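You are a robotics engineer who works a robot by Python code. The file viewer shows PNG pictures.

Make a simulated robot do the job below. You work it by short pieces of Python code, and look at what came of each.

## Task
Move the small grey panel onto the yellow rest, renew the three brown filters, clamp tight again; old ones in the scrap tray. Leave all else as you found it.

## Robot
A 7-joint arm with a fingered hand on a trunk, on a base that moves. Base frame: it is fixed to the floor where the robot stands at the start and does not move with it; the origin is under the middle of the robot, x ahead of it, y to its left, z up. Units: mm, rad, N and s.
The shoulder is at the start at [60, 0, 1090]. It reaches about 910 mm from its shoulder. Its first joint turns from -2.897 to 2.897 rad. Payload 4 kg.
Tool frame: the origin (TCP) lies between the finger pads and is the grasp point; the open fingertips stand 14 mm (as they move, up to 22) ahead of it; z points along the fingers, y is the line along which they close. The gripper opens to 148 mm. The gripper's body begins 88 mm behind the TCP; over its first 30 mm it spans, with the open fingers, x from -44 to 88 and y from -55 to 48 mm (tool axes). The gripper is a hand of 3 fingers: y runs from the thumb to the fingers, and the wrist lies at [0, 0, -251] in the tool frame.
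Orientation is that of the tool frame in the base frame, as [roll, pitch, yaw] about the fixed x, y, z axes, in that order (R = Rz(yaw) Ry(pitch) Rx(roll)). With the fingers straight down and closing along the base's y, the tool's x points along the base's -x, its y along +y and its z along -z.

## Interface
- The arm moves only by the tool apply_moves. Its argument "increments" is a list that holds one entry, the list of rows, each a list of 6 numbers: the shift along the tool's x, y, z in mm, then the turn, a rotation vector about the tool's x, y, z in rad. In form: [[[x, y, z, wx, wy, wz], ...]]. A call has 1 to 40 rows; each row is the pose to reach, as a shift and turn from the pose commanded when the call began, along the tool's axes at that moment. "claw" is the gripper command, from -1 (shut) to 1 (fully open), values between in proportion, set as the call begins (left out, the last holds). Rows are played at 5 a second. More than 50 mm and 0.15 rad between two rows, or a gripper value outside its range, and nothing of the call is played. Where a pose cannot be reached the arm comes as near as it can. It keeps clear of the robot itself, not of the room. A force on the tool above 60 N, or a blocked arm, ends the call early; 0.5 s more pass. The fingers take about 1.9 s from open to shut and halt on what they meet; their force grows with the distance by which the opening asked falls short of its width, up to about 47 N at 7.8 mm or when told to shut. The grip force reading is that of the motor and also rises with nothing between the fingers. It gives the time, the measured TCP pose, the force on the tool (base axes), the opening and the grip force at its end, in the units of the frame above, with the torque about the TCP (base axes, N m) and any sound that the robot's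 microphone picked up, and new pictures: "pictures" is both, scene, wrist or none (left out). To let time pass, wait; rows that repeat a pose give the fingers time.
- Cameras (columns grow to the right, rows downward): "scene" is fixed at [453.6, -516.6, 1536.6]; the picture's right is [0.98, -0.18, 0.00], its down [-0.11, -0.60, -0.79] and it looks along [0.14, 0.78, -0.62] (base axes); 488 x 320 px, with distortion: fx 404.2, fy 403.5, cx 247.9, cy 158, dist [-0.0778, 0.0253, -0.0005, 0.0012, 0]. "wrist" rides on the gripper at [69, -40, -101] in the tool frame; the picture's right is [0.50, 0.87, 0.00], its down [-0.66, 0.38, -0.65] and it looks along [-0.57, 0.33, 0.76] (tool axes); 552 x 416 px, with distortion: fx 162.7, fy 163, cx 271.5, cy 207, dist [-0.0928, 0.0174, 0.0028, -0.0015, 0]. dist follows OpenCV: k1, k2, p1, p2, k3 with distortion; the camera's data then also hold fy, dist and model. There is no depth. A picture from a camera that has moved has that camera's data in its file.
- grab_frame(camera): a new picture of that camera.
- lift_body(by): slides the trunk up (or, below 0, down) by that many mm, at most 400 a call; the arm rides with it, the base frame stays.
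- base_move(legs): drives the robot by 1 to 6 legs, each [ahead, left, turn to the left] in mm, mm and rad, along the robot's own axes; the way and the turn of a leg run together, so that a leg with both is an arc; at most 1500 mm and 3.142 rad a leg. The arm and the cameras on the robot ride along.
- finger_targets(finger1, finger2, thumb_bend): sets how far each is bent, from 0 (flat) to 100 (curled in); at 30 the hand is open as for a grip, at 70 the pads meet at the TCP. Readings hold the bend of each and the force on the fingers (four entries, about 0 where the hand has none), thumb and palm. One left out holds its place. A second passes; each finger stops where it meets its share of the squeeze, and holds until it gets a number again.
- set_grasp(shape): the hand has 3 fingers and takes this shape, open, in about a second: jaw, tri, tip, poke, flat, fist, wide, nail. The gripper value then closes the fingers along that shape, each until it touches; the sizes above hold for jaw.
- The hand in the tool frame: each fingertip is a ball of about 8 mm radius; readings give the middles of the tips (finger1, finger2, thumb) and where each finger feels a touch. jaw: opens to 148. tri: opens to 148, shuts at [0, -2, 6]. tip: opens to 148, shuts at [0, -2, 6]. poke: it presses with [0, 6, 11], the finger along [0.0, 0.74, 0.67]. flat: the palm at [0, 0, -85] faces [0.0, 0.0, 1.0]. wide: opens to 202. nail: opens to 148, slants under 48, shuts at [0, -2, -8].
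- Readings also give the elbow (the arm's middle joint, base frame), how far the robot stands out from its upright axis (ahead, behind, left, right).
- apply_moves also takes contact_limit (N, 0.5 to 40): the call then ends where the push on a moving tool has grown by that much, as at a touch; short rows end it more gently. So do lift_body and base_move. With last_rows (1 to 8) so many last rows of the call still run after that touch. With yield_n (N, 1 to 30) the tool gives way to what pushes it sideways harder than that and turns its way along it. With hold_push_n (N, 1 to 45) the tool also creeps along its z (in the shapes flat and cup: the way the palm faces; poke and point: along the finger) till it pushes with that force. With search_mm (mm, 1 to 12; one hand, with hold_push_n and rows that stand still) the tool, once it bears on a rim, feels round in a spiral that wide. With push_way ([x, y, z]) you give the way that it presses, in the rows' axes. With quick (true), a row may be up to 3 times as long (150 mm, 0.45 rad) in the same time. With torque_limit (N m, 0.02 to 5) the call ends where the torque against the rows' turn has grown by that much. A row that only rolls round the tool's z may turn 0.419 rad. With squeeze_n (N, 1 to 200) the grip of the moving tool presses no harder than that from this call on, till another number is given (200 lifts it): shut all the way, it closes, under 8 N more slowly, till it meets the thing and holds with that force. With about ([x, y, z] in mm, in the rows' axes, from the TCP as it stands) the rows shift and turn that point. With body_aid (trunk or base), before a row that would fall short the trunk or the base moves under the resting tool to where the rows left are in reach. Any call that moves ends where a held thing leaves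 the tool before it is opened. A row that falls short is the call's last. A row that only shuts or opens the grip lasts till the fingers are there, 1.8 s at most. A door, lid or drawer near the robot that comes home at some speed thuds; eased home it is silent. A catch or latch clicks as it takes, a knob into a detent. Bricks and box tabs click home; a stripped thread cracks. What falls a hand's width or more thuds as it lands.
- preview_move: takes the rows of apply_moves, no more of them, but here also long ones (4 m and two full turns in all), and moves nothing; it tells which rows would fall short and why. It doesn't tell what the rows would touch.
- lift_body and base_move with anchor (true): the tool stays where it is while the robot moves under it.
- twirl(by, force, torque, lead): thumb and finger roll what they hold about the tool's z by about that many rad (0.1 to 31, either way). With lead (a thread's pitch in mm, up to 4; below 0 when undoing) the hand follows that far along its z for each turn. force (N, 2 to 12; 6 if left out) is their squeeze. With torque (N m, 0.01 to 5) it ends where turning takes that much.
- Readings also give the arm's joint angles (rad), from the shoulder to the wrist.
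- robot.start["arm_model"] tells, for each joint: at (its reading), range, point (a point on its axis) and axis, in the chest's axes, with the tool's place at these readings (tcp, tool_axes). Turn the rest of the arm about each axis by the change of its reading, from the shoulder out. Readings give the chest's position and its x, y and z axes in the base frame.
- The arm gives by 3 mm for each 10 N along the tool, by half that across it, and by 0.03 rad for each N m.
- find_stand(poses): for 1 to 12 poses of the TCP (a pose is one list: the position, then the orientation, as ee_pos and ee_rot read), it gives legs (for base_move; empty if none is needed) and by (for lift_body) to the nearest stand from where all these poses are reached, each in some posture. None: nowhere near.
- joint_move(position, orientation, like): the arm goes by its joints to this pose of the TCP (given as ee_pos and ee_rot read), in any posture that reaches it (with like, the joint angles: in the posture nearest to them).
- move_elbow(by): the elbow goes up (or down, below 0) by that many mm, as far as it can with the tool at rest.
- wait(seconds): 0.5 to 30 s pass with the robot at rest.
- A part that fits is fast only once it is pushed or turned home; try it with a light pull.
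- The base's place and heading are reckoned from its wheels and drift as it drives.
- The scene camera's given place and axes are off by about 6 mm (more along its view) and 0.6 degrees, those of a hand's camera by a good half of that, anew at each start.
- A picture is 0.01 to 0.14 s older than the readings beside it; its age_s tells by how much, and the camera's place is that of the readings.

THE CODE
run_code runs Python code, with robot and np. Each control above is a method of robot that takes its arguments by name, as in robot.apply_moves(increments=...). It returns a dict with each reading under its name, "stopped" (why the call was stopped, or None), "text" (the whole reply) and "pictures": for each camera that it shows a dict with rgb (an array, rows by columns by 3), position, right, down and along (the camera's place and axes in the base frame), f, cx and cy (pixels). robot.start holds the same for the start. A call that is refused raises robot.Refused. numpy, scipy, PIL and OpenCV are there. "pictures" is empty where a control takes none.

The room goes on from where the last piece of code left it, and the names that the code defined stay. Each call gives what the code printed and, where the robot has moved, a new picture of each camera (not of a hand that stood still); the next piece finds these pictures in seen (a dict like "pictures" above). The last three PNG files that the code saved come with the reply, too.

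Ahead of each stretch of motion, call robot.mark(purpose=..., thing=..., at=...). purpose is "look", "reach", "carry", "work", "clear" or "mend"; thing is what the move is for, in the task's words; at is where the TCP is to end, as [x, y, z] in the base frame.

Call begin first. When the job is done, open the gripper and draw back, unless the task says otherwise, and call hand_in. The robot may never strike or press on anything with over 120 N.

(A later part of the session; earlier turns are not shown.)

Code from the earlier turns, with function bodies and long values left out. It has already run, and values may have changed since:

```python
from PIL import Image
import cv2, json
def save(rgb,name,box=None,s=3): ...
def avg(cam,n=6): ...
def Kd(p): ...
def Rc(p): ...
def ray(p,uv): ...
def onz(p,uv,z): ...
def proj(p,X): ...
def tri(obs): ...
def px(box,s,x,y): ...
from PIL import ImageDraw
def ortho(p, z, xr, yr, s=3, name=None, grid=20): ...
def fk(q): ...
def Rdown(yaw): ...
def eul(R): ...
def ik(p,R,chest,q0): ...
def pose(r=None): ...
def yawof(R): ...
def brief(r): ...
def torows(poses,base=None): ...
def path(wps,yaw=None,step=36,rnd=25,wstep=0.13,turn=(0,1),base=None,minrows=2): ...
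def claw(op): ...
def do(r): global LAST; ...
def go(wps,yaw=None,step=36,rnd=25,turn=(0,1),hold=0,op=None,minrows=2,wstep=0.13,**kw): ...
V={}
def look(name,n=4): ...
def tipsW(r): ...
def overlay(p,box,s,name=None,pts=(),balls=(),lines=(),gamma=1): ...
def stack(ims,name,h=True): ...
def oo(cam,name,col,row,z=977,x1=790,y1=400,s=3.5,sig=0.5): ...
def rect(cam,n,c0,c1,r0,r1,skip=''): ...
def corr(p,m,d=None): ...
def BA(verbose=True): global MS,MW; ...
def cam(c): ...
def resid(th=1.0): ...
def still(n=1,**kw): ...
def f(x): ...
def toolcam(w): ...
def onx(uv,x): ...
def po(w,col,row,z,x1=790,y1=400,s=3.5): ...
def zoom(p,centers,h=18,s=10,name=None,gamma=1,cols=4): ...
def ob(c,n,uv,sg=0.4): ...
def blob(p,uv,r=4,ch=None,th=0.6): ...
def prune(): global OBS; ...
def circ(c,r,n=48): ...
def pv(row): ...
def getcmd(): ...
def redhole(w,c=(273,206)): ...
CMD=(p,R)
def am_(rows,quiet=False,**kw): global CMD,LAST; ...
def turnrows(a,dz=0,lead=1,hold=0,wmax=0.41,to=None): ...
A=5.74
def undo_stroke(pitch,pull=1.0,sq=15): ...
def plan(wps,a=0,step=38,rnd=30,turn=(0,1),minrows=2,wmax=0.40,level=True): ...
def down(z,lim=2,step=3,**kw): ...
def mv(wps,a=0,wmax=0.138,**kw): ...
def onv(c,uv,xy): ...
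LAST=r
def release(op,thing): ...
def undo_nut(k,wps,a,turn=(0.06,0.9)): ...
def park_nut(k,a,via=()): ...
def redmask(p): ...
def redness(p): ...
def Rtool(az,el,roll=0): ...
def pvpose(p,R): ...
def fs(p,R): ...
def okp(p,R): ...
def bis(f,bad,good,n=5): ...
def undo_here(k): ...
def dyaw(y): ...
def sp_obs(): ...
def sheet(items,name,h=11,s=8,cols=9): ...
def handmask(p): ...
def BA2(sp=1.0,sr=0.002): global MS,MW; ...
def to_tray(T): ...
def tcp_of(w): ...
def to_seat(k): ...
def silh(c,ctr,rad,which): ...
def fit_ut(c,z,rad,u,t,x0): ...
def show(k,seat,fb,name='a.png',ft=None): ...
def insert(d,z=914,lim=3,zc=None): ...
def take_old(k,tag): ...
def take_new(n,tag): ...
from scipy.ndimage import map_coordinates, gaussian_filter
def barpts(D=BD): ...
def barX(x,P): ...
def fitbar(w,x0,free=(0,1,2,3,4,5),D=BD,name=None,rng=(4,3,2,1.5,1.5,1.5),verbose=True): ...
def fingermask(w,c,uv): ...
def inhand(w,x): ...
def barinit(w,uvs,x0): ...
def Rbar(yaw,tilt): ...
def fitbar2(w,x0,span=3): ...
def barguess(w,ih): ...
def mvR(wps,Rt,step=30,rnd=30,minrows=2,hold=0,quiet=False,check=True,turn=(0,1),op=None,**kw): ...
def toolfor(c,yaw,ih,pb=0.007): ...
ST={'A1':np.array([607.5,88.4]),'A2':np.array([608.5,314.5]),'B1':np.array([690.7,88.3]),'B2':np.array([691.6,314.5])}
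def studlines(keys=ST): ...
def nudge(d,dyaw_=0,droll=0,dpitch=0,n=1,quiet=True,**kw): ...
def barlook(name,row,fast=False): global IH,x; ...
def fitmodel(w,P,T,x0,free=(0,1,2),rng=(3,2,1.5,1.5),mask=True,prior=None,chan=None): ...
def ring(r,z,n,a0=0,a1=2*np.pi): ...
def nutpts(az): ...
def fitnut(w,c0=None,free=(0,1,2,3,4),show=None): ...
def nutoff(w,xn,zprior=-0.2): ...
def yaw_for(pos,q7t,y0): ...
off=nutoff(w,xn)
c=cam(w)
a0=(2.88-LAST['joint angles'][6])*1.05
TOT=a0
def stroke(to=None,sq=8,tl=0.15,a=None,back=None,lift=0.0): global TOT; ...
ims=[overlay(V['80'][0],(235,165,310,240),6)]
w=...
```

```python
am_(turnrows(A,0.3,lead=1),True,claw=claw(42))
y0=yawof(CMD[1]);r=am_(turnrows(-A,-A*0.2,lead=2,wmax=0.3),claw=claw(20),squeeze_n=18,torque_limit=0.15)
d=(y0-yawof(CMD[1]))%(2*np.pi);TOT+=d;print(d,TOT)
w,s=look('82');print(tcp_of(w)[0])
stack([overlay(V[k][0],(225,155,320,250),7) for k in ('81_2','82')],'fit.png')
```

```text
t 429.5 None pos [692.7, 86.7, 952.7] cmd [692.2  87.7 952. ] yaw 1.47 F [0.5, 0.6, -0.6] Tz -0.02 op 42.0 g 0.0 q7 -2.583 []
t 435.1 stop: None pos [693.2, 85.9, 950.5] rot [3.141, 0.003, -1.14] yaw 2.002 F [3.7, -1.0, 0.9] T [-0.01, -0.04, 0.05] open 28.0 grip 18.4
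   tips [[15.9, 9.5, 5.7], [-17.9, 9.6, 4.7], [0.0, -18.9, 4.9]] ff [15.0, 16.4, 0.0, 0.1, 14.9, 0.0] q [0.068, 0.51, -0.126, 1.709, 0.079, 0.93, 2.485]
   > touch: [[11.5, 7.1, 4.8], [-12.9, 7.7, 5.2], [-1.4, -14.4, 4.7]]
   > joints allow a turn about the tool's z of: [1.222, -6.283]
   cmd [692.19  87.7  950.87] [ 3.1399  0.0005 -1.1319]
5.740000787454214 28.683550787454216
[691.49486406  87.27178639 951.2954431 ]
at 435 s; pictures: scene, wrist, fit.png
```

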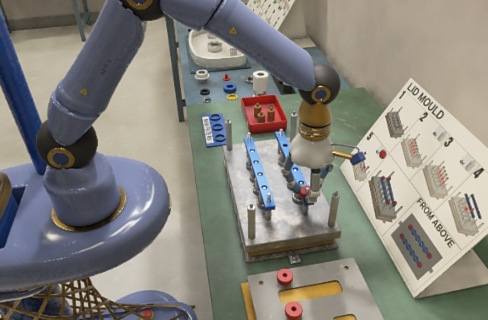

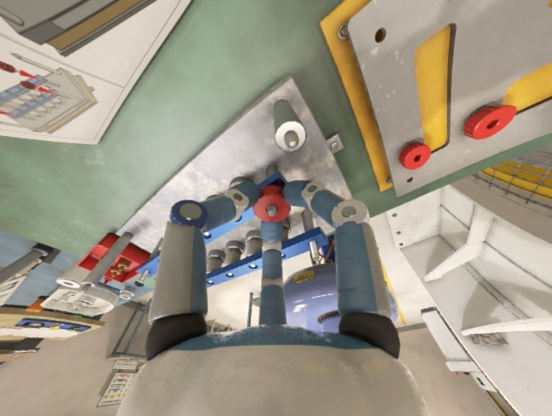

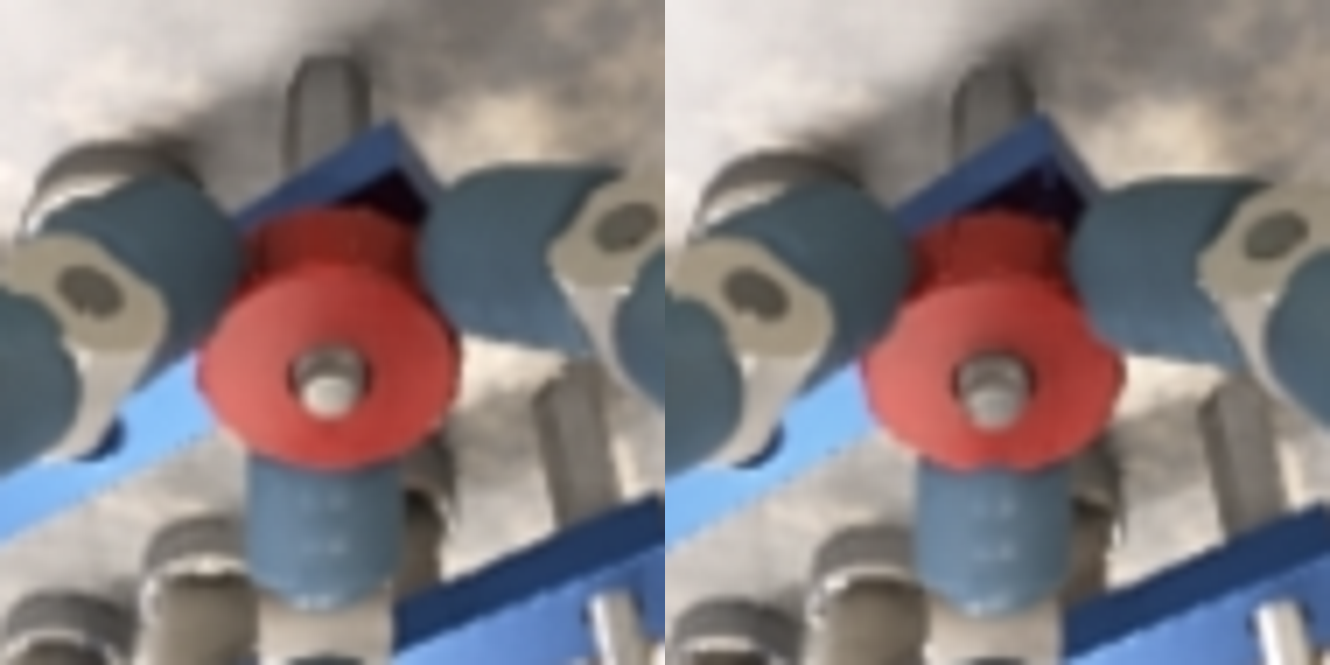

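```python
for k in ('11','12','u0','u1','14','18','19'): print(k,tcp_of(V[k][0])[0].round(1),round(yawof(tcp_of(V[k][0])[1]),2))
stack([overlay(V[k][0],(240,170,305,235),7) for k in ('12','u0','18','82')],'fit.png')
k0=[k for k in V if k in('8','9','10','11')]
stack([overlay(V[k][1],(285,175,325,215),12) for k in ('11','82')],'s.png')
```

```text
11 [608.   90.2 953. ] 1.88
12 [607.8  89.9 953.9] 1.3
u0 [607.   89.4 959.3] 1.3
u1 [608.8  90.  961.9] 1.3
14 [690.1  89.5 960.3] 1.3
18 [ 608.5  313.5 1059.5] -1.84
19 [608.4 314.2 959.6] 2.3
at 435 s; pictures: fit.png, s.png
```

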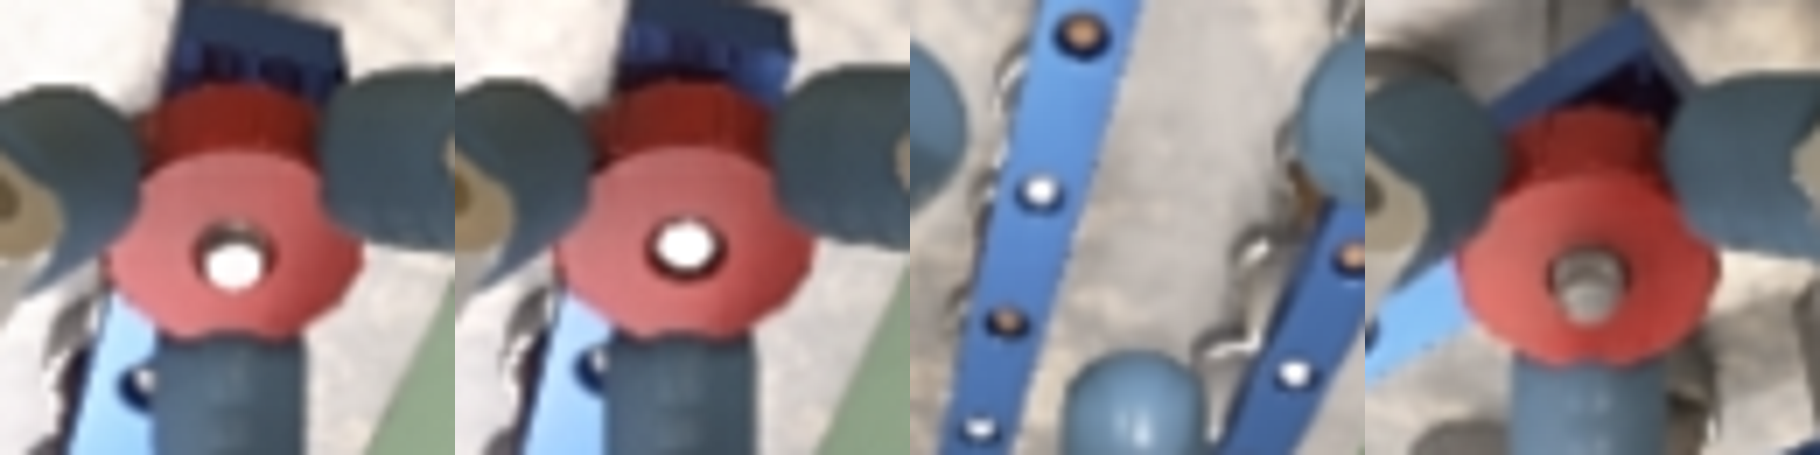

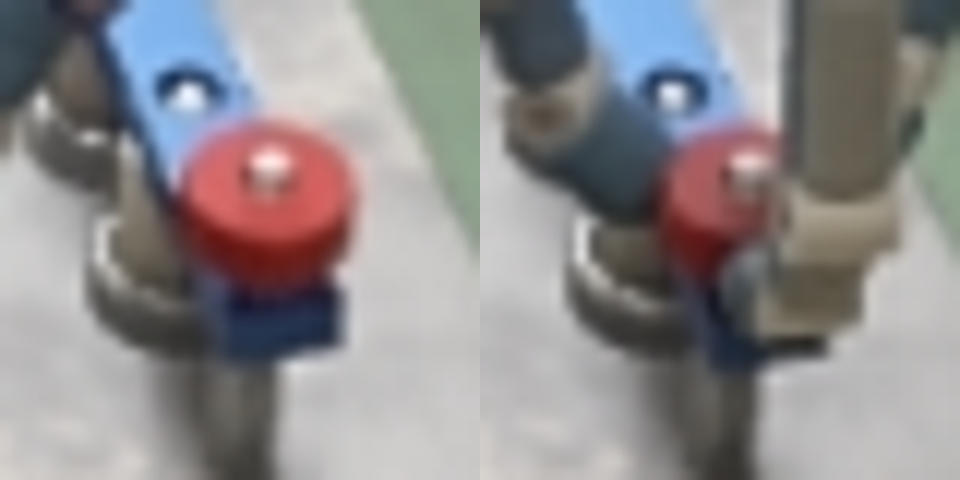

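```python
stack([overlay(V[k][0],(258,192,286,220),13) for k in ('11','12','81_2','82')],'fit.png')
for k in ('11','12','81_2','82'):
    c=cam(V[k][0]);p,R=tcp_of(V[k][0]);print(k,(proj(c,p+[0,0,1])-proj(c,p)).round(2),V[k][0]['r']['wrist_torque'],V[k][0]['r']['t'])
def nutz(s,xy):
    c=cam(s);return [proj(c,(*xy,z))[0].round(2) for z in (952.5,957)]
print(nutz(V['11'][1],ST['B1']))
```

```text
11 [[0.   0.81]] [-0.01, 0.04, -0.05] 37.3
12 [[0.   0.82]] [0.01, 0.04, -0.02] 40.7
81_2 [[0.01 0.81]] [-0.04, 0.01, 0.03] 425.2
82 [[0.01 0.81]] [-0.01, -0.04, 0.05] 435.1
[array([306.6, 189.3]), array([306.77, 187.73])]
at 435 s; pictures: fit.png
```

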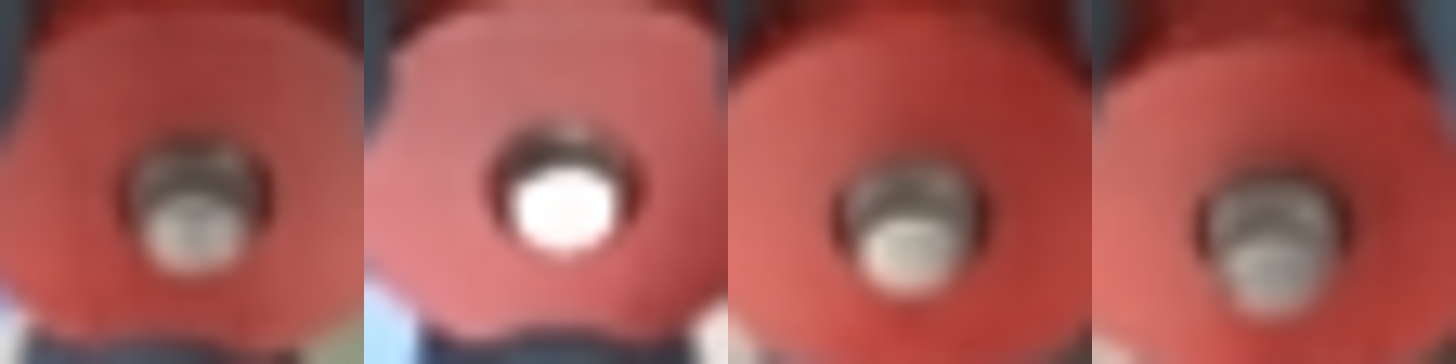

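```python
am_(turnrows(A,0.8,lead=1),True,claw=claw(42))
y0=yawof(CMD[1]);r=am_(turnrows(-A,-A*0.2,lead=2,wmax=0.3),claw=claw(20),squeeze_n=18,torque_limit=0.15)
d=(y0-yawof(CMD[1]))%(2*np.pi);TOT+=d;print(d,TOT)
w,s=look('83');print(tcp_of(w)[0])
stack([overlay(V[k][0],(225,155,320,250),7) for k in ('82','83')],'fit.png')
```

```text
t 440.2 None pos [692.3, 87.2, 951.7] cmd [692.2  87.7 951.7] yaw 1.47 F [0.9, -0.5, -0.2] Tz 0.0 op 41.8 g 0.1 q7 -2.599 []
t 446.2 stop: stopped in row 22: the torque grew by the amount asked; the commanded pose is now the measured one pos [692.8, 85.8, 949.6] rot [3.139, -0.005, -1.126] yaw 2.016 F [2.2, -1.2, -0.8] T [0.04, -0.01, 0.25] open 27.3 grip 18.3
   tips [[17.7, 4.9, 4.5], [-13.5, 13.6, 5.2], [-0.1, -18.5, 5.0]] ff [17.5, 17.5, 0.0, 0.0, 14.0, 0.0] q [0.052, 0.511, -0.141, 1.712, 0.082, 0.925, 2.471]
   > touch: [[12.2, 3.9, 4.4], [-9.9, 11.6, 4.7], [-0.3, -13.5, 5.7]]
   > joints allow a turn about the tool's z of: [1.222, -6.283]
   > stopped in row 22: the torque grew by the amount asked; the commanded pose is now the measured one
   cmd [692.55  88.21 950.4 ] [ 3.1411 -0.0028 -1.1317]
5.73974788145998 34.4232986689142
[692.79214054  87.46469726 949.56915647]
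at 446 s; pictures: scene, wrist, fit.png
```

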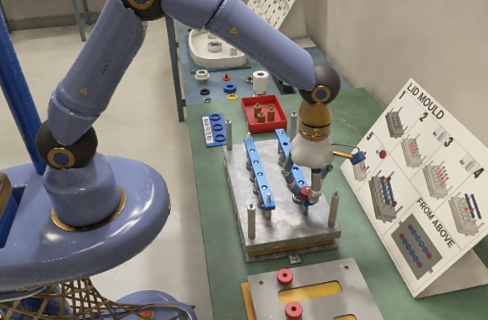

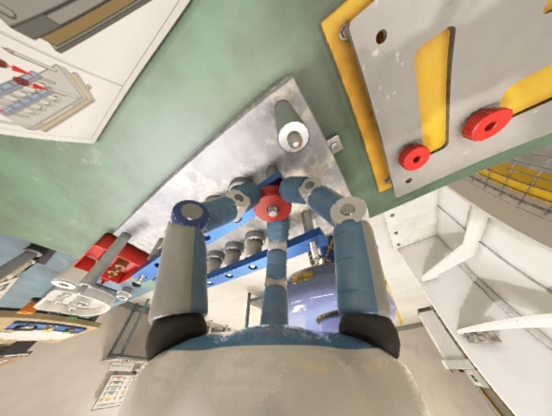

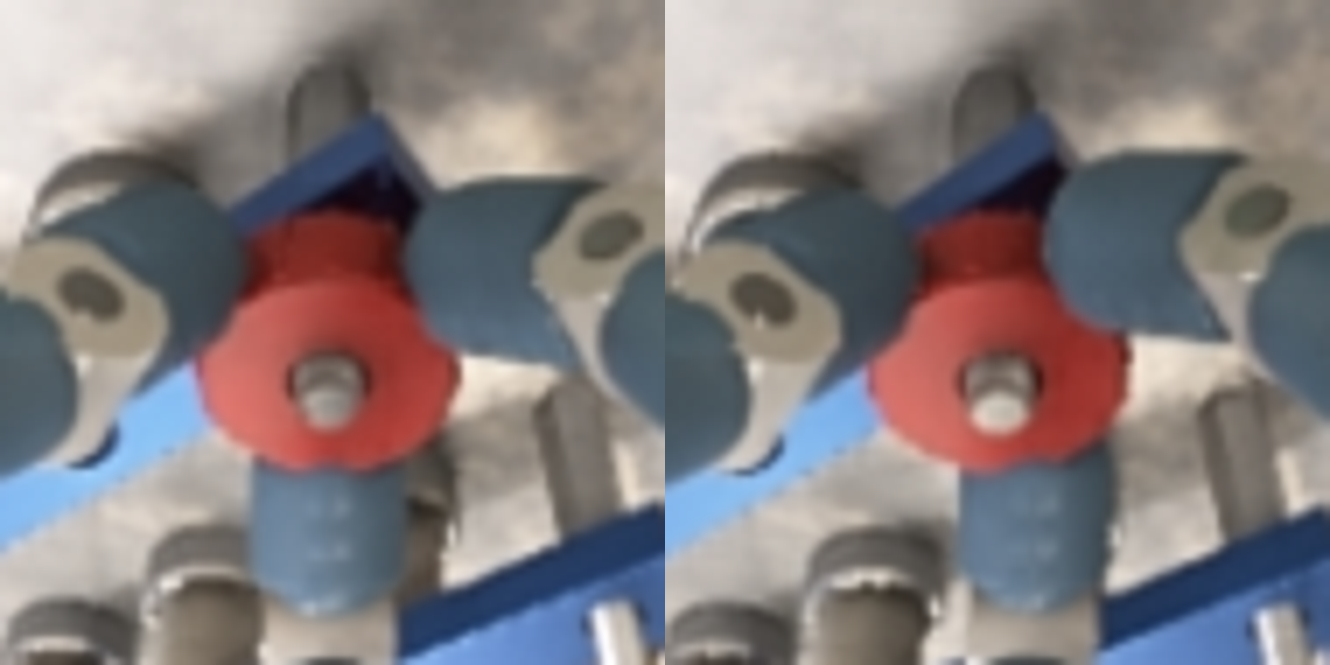

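```python
ims=[overlay(V['83'][0],(240,175,305,240),7)]
for i in range(2):
    r=am_([[0,0,0,0,0,0.1],[0,0,0,0,0,0.2],[0,0,0,0,0,0.2],[0,0,0,0,0,0.2]],torque_limit=0.25,squeeze_n=24)
    print([l for l in r['text'].split('\n') if 'torque' in l or 'mean' in l])
    w,s=look('84_%d'%i);ims.append(overlay(w,(240,175,305,240),7))
    if r['stopped'] or r['wrist_torque'][2]>0.42: break
stack(ims,'fit.png')
```

```text
t 447.5 stop: None pos [692.4, 86.1, 949.5] rot [-3.14, -0.002, -1.324] yaw 1.818 F [4.6, -6.1, -0.1] T [0.07, 0.03, 0.36] open 28.0 grip 23.8
   tips [[16.4, 6.9, 4.0], [-16.6, 12.1, 5.6], [0.4, -17.9, 4.1]] ff [22.0, 25.0, 0.0, 0.0, 20.2, 0.0] q [0.021, 0.513, -0.188, 1.714, 0.113, 0.923, 2.641]
   > mean force: [4.47, -4.78, 0.16]
   > touch: [[11.8, 5.5, 3.8], [-13.6, 8.7, 5.0], [-0.9, -13.8, 4.0]]
   > joints allow a turn about the tool's z of: [1.047, -6.283]
   cmd [692.55  88.21 950.4 ] [-3.1415 -0.0029 -1.3317]
['mean force: [4.47, -4.78, 0.16]', 'wrist_torque: [0.07, 0.03, 0.36]']
t 448.8 stop: None pos [692.9, 84.8, 950.0] rot [-3.138, -0.003, -1.524] yaw 1.618 F [2.2, -5.5, 0.8] T [0.04, 0.01, 0.43] open 28.1 grip 24.3
   tips [[15.1, 7.7, 4.4], [-19.2, 9.2, 5.4], [0.4, -17.9, 4.1]] ff [23.2, 25.3, 0.0, 0.0, 19.5, 0.1] q [-0.014, 0.517, -0.237, 1.716, 0.143, 0.923, 2.813]
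   > mean force: [3.24, -6.06, -0.16]
   > touch: [[11.2, 7.0, 3.5], [-15.2, 8.3, 5.6], [-1.7, -12.2, 4.0]]
   > joints allow a turn about the tool's z of: [0.873, -6.283]
   cmd [692.55  88.21 950.4 ] [-3.1409 -0.0028 -1.5317]
['mean force: [3.24, -6.06, -0.16]', 'wrist_torque: [0.04, 0.01, 0.43]']
at 449 s; pictures: scene, wrist, fit.png
```

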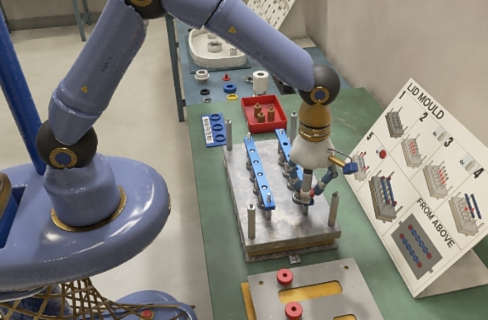

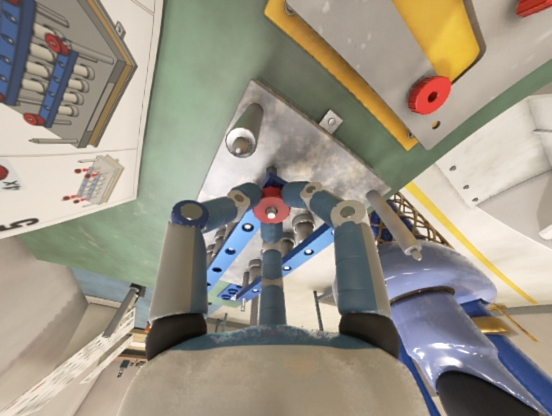

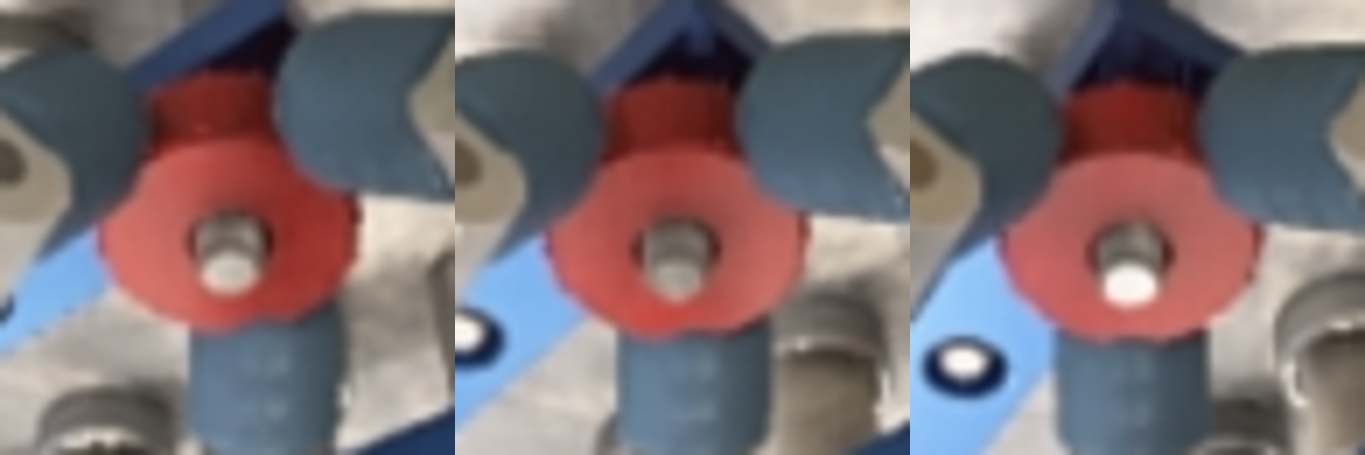

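```python
def nutcentre(w,ztop):
    c=cam(w);p,R=tcp_of(w);P,T=ring(14.7,0,90)
    def m(uv):
        ok=np.ones(len(uv),bool)
        for t in np.array(w['r']['fingertips']):
            X=p+R@t;ok&=np.linalg.norm(uv-proj(c,X)[0],axis=1)>c['f']*9.5/np.linalg.norm(X-c['position'])
        return ok
    x,ok,e=fitmodel(w,P,T,np.r_[p[:2],ztop,0,0,0],(0,1),rng=(4,3,2,1.5),mask=m);return x[:3]
def unwrap(w,c0,frame='tool'):
    c=cam(w);p,R=tcp_of(w);y=yawof(R)
    th=np.linspace(0,2*np.pi,1440,endpoint=False)+(y if frame=='tool' else 0)
    rr=np.linspace(12,18.5,65);X=np.stack([c0[0]+rr[:,None]*np.cos(th),c0[1]+rr[:,None]*np.sin(th),c0[2]+0*rr[:,None]*th],-1)
    zz=np.linspace(0,12,60);X2=np.stack([c0[0]+15*np.cos(th)+0*zz[:,None],c0[1]+15*np.sin(th)+0*zz[:,None],c0[2]-zz[:,None]+0*th],-1)
    X=np.vstack([X,X2]);uv=proj(c,X.reshape(-1,3)).reshape(*X.shape[:2],2)
    im=np.stack([map_coordinates(w['rgb'][...,k].astype(float),[uv[...,1],uv[...,0]],order=3) for k in range(3)],-1)
    im[65:]*=1.8
    o=Image.fromarray(np.clip(im,0,255).astype(np.uint8));dr=ImageDraw.Draw(o)
    for a in range(0,360,20): dr.text((a*4,0),str(a),fill=(0,255,0))
    return o
ims=[]
for k in ('82','83','84_0','84_1'):
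    w=V[k][0];p,R=tcp_of(w);c0=nutcentre(w,p[2]+1.0);print(k,c0-p,yawof(R));ims.append(unwrap(w,c0))
stack(ims,'fit.png',h=False)
```

```text
82 [-1.3256562   1.01377177  1.        ] 2.0014216897496677
83 [-1.58569036  0.28492798  1.        ] 2.014639088727422
84_0 [-1.69936349  2.27229031  1.        ] 1.817995652088035
84_1 [-1.44302946  3.10809615  1.        ] 1.6199324270421178
at 449 s; pictures: fit.png
```

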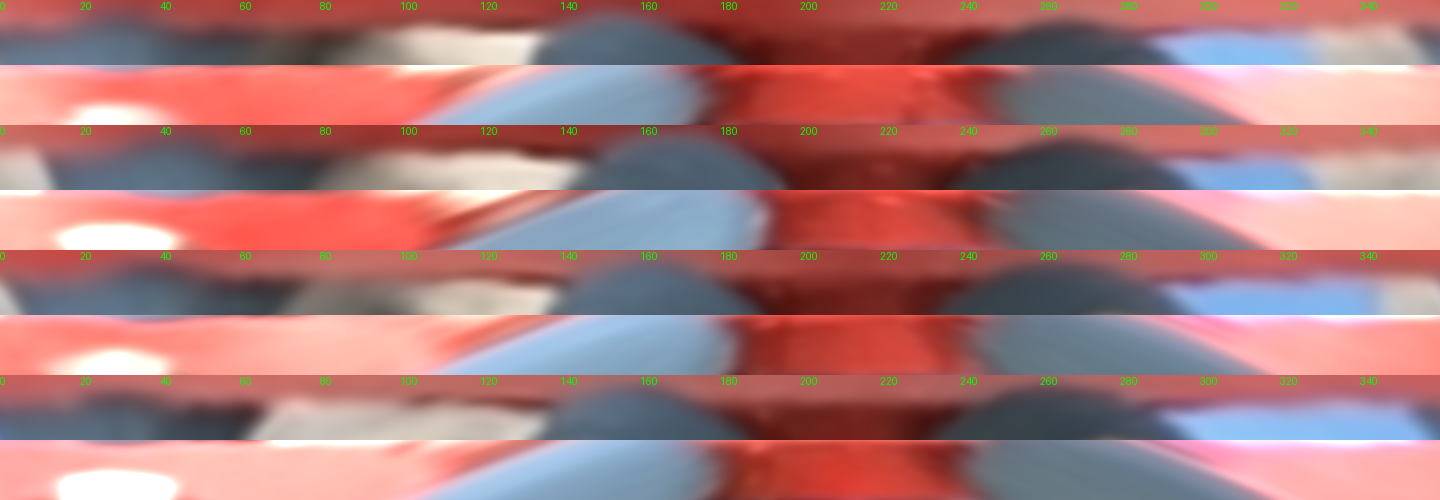

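```python
import matplotlib
```

```text
Traceback (most recent call last):
  File "code121", line 1, in <module>
    import matplotlib
ModuleNotFoundError: No module named 'matplotlib'
at 449 s; pictures: none, as the robot has not moved
```

```python
def enh(w,box,s,lo=0,hi=255,ch=None):
    a=w['rgb'][box[1]:box[3],box[0]:box[2]].astype(np.float32)
    if ch is not None: a=a[...,ch]
    a=cv2.resize(a,None,fx=s,fy=s,interpolation=cv2.INTER_LANCZOS4)
    return Image.fromarray(np.clip((a-lo)/(hi-lo)*255,0,255).astype(np.uint8)).convert('RGB')
ks=('82','83','84_0','84_1')
top=[enh(V[k][0],(255,183,289,201),13,40,150,0) for k in ks]
mid=[enh(V[k][0],(250,192,294,226),10,20,200,1) for k in ks]
o=Image.new('RGB',(1780,600))
for i in range(4): o.paste(top[i],(i*445,0));o.paste(mid[i],(i*445,245))
o.save('fit.png')
enh(V['84_1'][0],(402,70,458,122),14).save('w.png')
```

```text
at 449 s; pictures: fit.png, w.png
```

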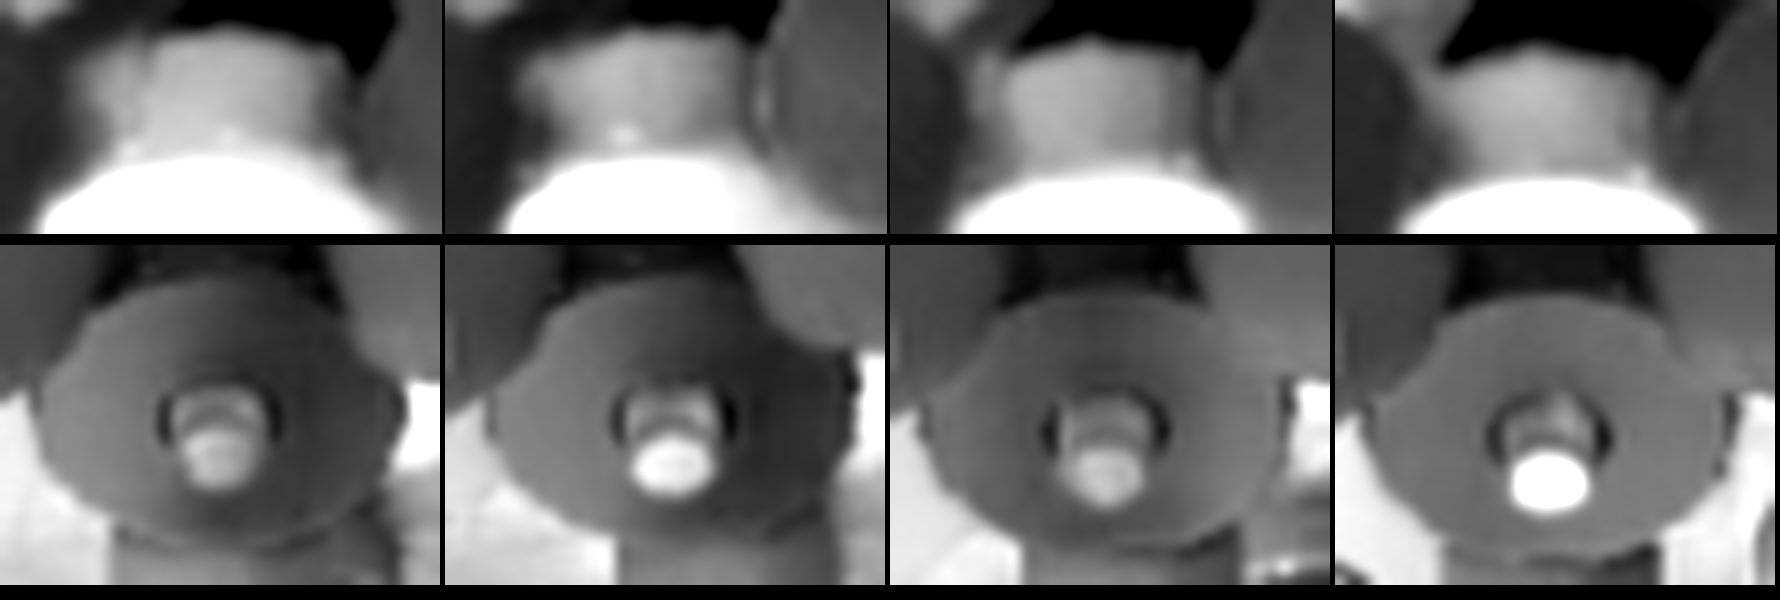

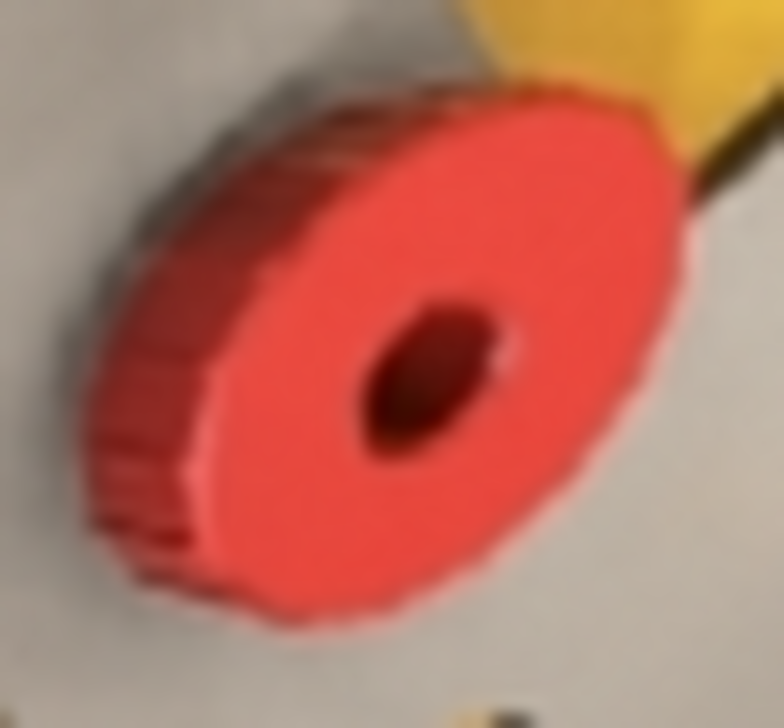

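```python
ks=('11','12','u0','79','80','81_0','81_1','81_2','82','83','84_1')
o=Image.new('RGB',(1800,720))
for i,k in enumerate(ks):
    w=V[k][0];im=enh(w,(263,197,283,221),15);dr=ImageDraw.Draw(im);dr.text((2,2),k,fill=(0,255,0));o.paste(im,((i%6)*300,(i//6)*360))
    p,R=tcp_of(w);c0=nutcentre(w,p[2]+(0.5 if k not in('11','12','u0') else -0.5));c=cam(w);u=proj(c,c0)[0]
    col=map_coordinates(w['rgb'][...,1].astype(float),[np.arange(u[1]-8,u[1]+12,0.1),np.full(200,u[0])],order=3)
    g=np.gradient(gaussian_filter(col,3));vv=np.arange(u[1]-8,u[1]+12,0.1)[:200]
    j=np.argmin(g[90:])+90
    print(k,'disc centre',u.round(2),'far edge of stud',vv[j].round(2),'diff mm',((vv[j]-u[1])/0.81).round(2))
o.save('fit.png')
```

```text
11 disc centre [272.6  206.86] far edge of stud 212.46 diff mm 6.91
12 disc centre [273.06 205.95] far edge of stud 210.75 diff mm 5.93
u0 disc centre [272.47 205.45] far edge of stud 207.65 diff mm 2.72
79 disc centre [271.35 209.73] far edge of stud 211.43 diff mm 2.1
80 disc centre [271.48 209.36] far edge of stud 212.16 diff mm 3.46
81_0 disc centre [272.79 208.89] far edge of stud 212.49 diff mm 4.44
81_1 disc centre [272.08 208.  ] far edge of stud 212.4 diff mm 5.43
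81_2 disc centre [272.26 207.91] far edge of stud 214.01 diff mm 7.53
82 disc centre [271.64 209.26] far edge of stud 215.76 diff mm 8.02
83 disc centre [272.52 209.11] far edge of stud 216.41 diff mm 9.01
84_1 disc centre [271.11 210.87] far edge of stud 218.07 diff mm 8.89
at 449 s; pictures: fit.png
```

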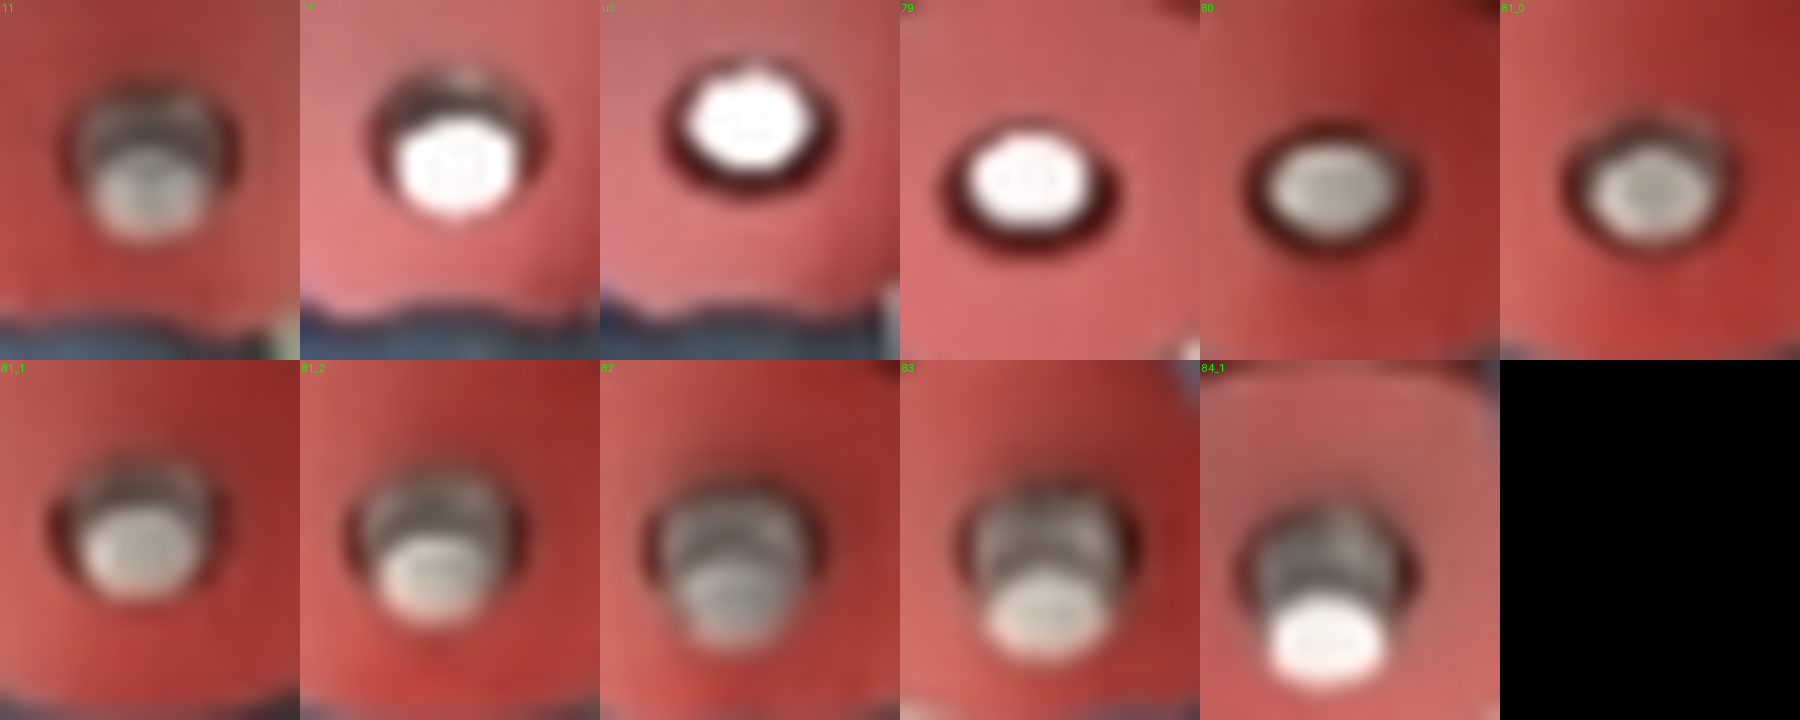

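```python
for k in ('1','2','3','4','5','6','7','8','9','10','11','12'): print(k,V[k][0]['r']['t'],tcp_of(V[k][0])[0].round(1),round(yawof(tcp_of(V[k][0])[1]),2),V[k][0]['r']['wrist_torque'],V[k][0]['r']['opening'])
o=Image.new('RGB',(1656,832))
for i,k in enumerate(('5','6','7','8','9','10')): o.paste(Image.fromarray(V[k][0]['rgb'].astype(np.uint8)),((i%3)*552,(i//3)*416))
o.save('fit.png')
```

```text
1 1.8 [ 461.2   38.9 1151.5] 0.0 [0.04, -0.01, -0.01] 147.8
2 5.1 [ 664.7  206.  1030.4] -1.57 [0.01, 0.04, -0.01] 83.4
3 8.3 [661.9 199.5 980.8] -1.57 [0.02, -0.04, -0.03] 54.7
4 12.7 [660.3 199.8 996.8] -1.57 [0.04, -0.01, -0.01] 84.3
5 16.0 [659.8 200.6 967.5] -1.57 [0.01, -0.11, -0.02] 41.9
6 17.9 [ 662.3  201.2 1007.1] -1.57 [-0.03, -0.07, -0.02] 44.7
7 25.3 [ 659.9 -219.4  875.3] -1.57 [-0.02, -0.01, -0.02] 44.8
8 27.4 [ 659.6 -218.1  874.9] -1.57 [0.03, -0.03, -0.01] 74.4
9 32.2 [ 606.3   86.1 1017. ] 2.09 [0.02, -0.01, 0.01] 74.5
10 36.0 [607.1  89.5 952.7] 1.64 [-0.05, 0.02, 0.07] 29.4
11 37.3 [608.   90.2 953. ] 1.88 [-0.01, 0.04, -0.05] 29.7
12 40.7 [607.8  89.9 953.9] 1.3 [0.01, 0.04, -0.02] 29.7
at 449 s; pictures: fit.png
```

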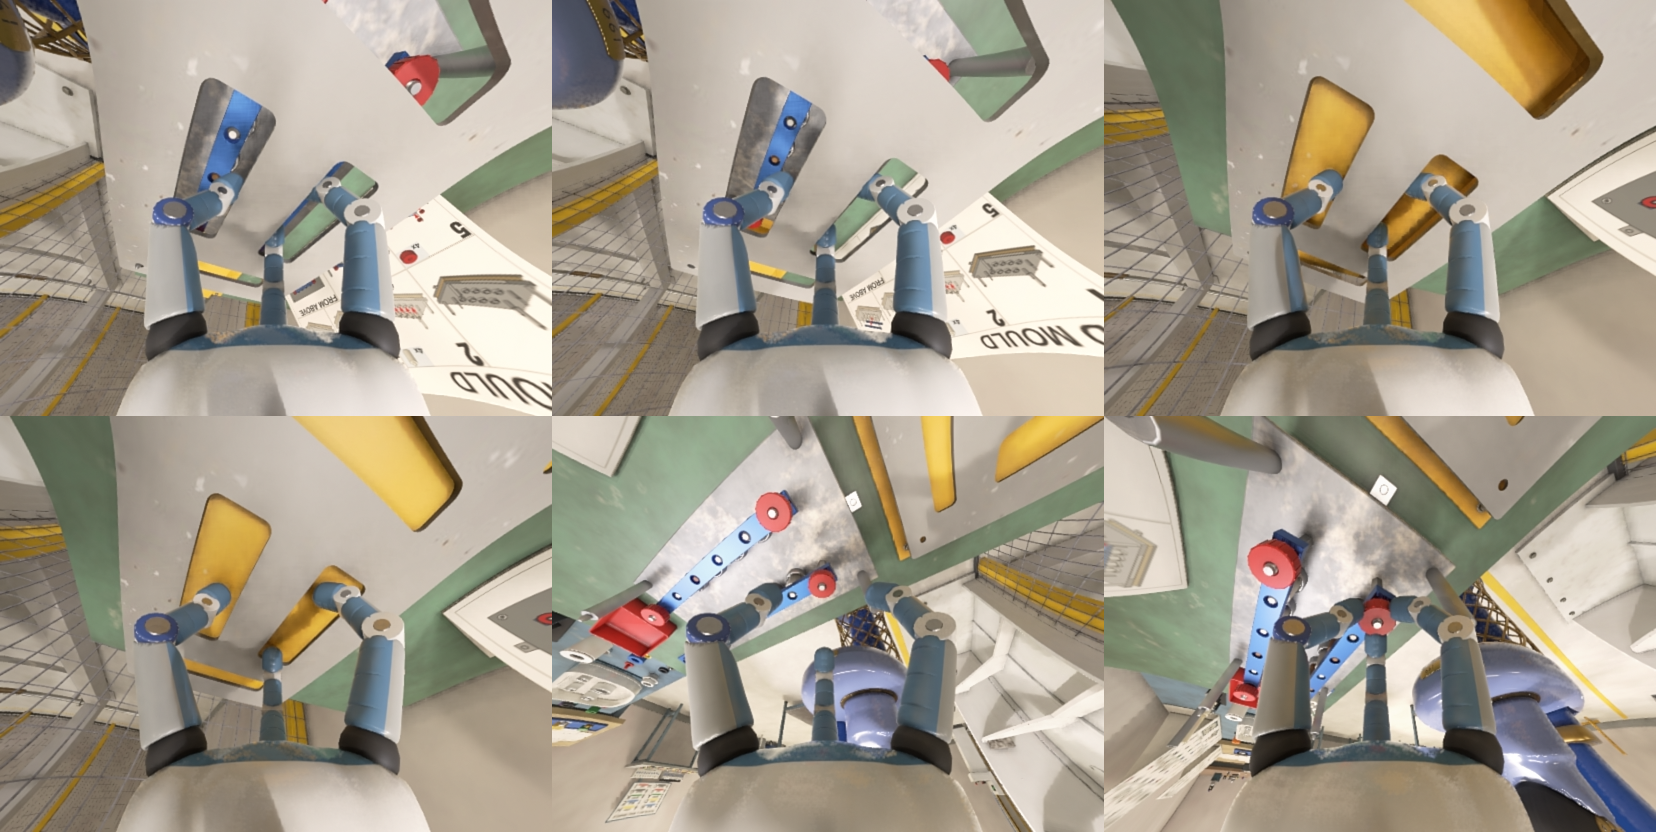

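```python
def unwind_to(wps,q7goal,**kw):
    pass
robot.mark(purpose='clear',thing='clamp nut',at=[692.,88.,1008.])
# wind back in place only as far as the way to the next nut and stud leaves over
r=am_(turnrows(2.85,0.0,lead=1),True,claw=claw(43))
robot.mark(purpose='reach',thing='clamp nut',at=[604.5,-62.5,880.3])
print(yawof(CMD[1]),LAST['joint angles'])
w,s=look('85');c=cam(w)
overlay(w,(225,150,320,245),9,'w.png')
```

```text
t 452.5 None pos [691.8, 88.0, 949.8] cmd [692.6  88.2 950.4] yaw -1.82 F [-0.8, 0.7, -0.5] Tz 0.02 op 44.5 g 0.1 q7 0.283 []
-1.8232600035047535 [0.452, 0.534, 0.387, 1.714, -0.248, 0.944, 0.283]
at 452 s; pictures: scene, wrist, w.png
```

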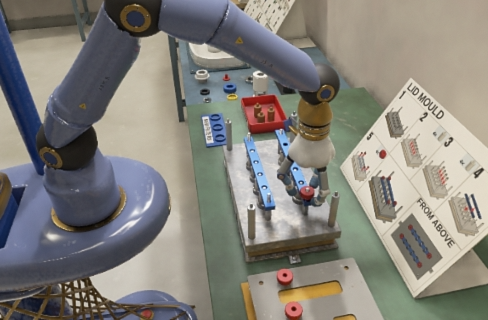

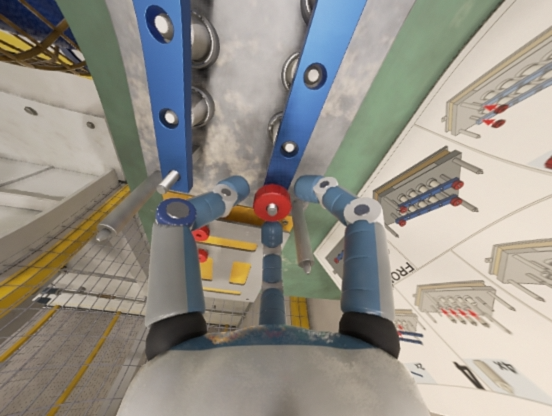

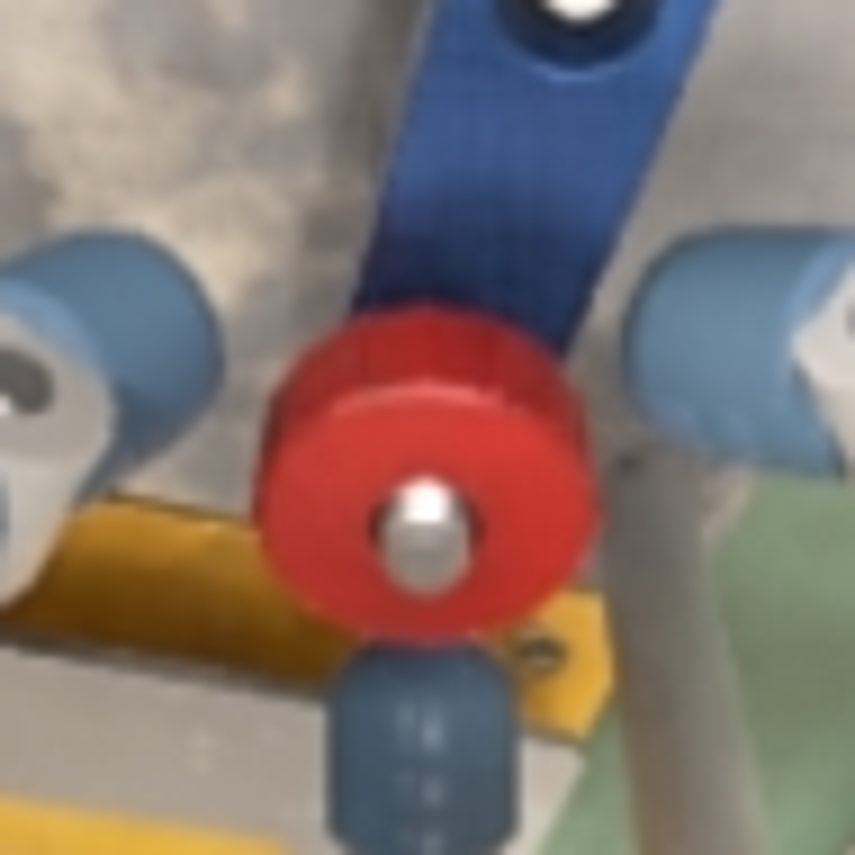

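```python
p0=CMD[0]
r=mvR([(p0[0],p0[1],1012),(612,-62.5,1005),(604.5,-62.5,930),(604.5,-62.5,880.3)],Rdown(-0.2),step=40,rnd=45,turn=(0.04,0.9))
w,s=look('86');p,R=tcp_of(w);print(p)
ims=[];xn=fitnut(w,show=ims)
stack([overlay(V[k][1],(285,175,325,215),12) for k in ('9','86')]+[ims[0].resize((480,480))],'s.png')
```

```text
t 456.1 stop: None pos [603.7, -62.7, 879.9] rot [-3.139, 0.0, 2.942] yaw -0.200 F [1.2, -0.6, -0.4] T [0.0, 0.0, 0.02] open 44.5 grip 0.1
   tips [[25.4, 14.4, 4.8], [-26.1, 15.3, 5.9], [0.8, -28.8, 6.3]] ff [0.1, 0.0, 0.0, 0.1, 0.0, 0.1] q [0.995, 0.634, 0.583, 1.897, -0.497, 0.757, -1.503]
   > joints allow a turn about the tool's z of: [5.76, -1.92]
   cmd [604.5 -62.5 880.3] [3.1416 0.     2.9416]
[603.3778339  -62.3493505  879.71866714]
nut top [604.93 -62.37 880.95] tilt [-0.059  0.006] rms 0.29 n 112 | top-tcp [ 1.55 -0.02  1.23] hub-tcp [  1.45  -1.08 -16.74]
at 456 s; pictures: scene, wrist, s.png
```

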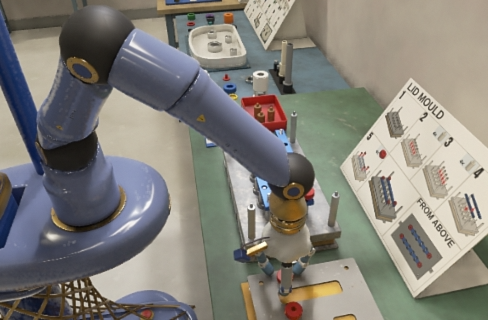

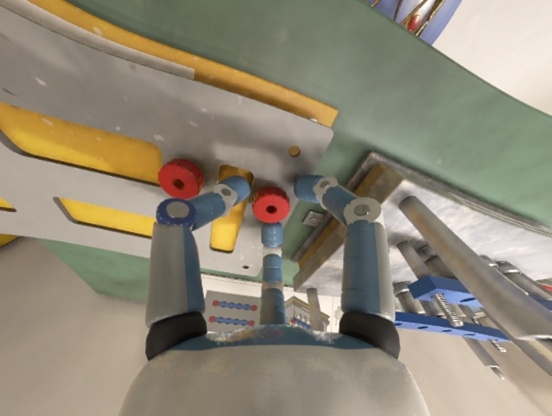

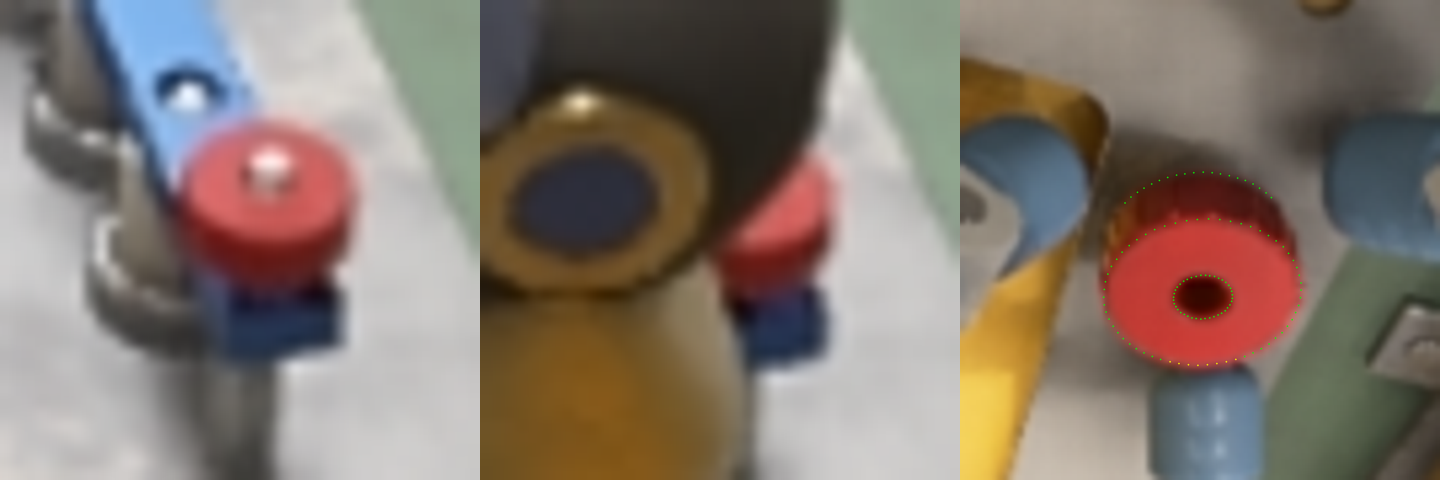

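```python
def fetch_to(key,yw,via,name):
    global off,xn
    r=am_([[0]*6]*2,True,claw=claw(20),squeeze_n=6);print(r['finger forces'],r['fingertips'])
    w,s=look(name+'g');xn=fitnut(w);off=nutoff(w,xn)
    if min(r['finger forces'][i] for i in (0,1,4))<1.5: print('weak');return
    Rt=Rdown(yw);tgt=np.r_[ST[key]+[0.5,0]-(Rt@off)[:2],981.];print(tgt)
    robot.mark(purpose='carry',thing='clamp nut',at=[float(tgt[0]),float(tgt[1]),957.])
    p0=CMD[0]
    r=mvR([(p0[0],p0[1],1012)]+list(via)+[(tgt[0],tgt[1],1012),tgt],Rt,step=34,rnd=38,turn=(0.05,0.95),hold=1)
    hover(key,name)
def hover(key,name):
    global off,xn
    w,s=look(name);ims=[];xn=fitnut(w,show=ims);off=nutoff(w,xn);p,R=tcp_of(w)
    c=cam(w);X=p+R@off;print('tcp pic',p.round(2),'nut axis - stud',(X[:2]-ST[key]).round(2))
    for d in [(1,0),(0,1)]: print(d,((proj(c,(*(ST[key]+d),934.5))-proj(c,(*ST[key],934.5)))*12).round(1))
    stack([ims[0],overlay(c,(242,155,302,222),12,lines=[circ((*ST[key],z),4) for z in (957,934.5)])],'fit.png')
fetch_to('A1',1.55,[],'87')
stack([overlay(V[k][1],(285,175,325,215),12) for k in ('9','87')],'s.png')
enh(V['86'][0],(400,255,520,385),7).save('w.png')
```

```text
t 457.7 None pos [603.6, -62.7, 880.3] cmd [604.5 -62.5 880.3] yaw -0.20 F [-0.1, 1.5, 0.5] Tz 0.03 op 29.9 g 5.0 q7 -1.503 ['mean force: [0.0, -0.04, -0.06]']
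[2.6, 2.8, 0.0, 0.0, 2.4, 0.1] [[17.4, 10.1, 5.0], [-18.3, 10.9, 5.0], [0.2, -21.7, 4.5]]
nut top [603.08 -62.56 880.6 ] tilt [-0.056 -0.021] rms 0.30 n 96 | top-tcp [-0.28 -0.2   0.44] hub-tcp [  0.1   -1.2  -17.53]
t tips 0.61 height 0.55 -> 0.48 tips centre [-0.7  -0.66] picture [-0.18 -0.01  0.11]
[607.85236629  88.11830635 981.        ]
t 461.4 stop: None pos [608.2, 88.6, 981.7] rot [3.14, -0.002, -1.594] yaw 1.548 F [-0.2, -1.0, 0.0] T [-0.04, 0.02, 0.0] open 30.0 grip 6.2
   tips [[16.8, 9.2, 3.8], [-18.4, 10.1, 5.2], [0.2, -21.7, 4.5]] ff [4.0, 4.8, 0.0, 0.1, 3.8, 0.0] q [1.145, 0.499, 1.176, 2.005, -0.552, 1.005, -2.813]
   > touch: [[12.2, 8.1, 5.3], [-13.4, 6.3, 4.4], [-2.8, -15.1, 4.2]]
   > joints allow a turn about the tool's z of: [6.283, -0.698]
   cmd [607.85  88.12 981.  ] [ 3.1416  0.     -1.5916]
nut top [609.04  89.   983.96] tilt [-0.062 -0.014] rms 0.21 n 93 | top-tcp [ 1.17 -0.46  1.95] hub-tcp [  1.43  -1.57 -16.02]
t tips 1.35 height 1.86 -> 1.25 tips centre [-1.08 -1.11] picture [-0.65 -0.57 -0.51]
tcp pic [607.87  89.46 982.01] nut axis - stud [1.06 1.78]
(1, 0) [[-10.2  -4.8]]
(0, 1) [[-5.5  8.9]]
at 461 s; pictures: scene, wrist, fit.png, s.png, w.png
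```

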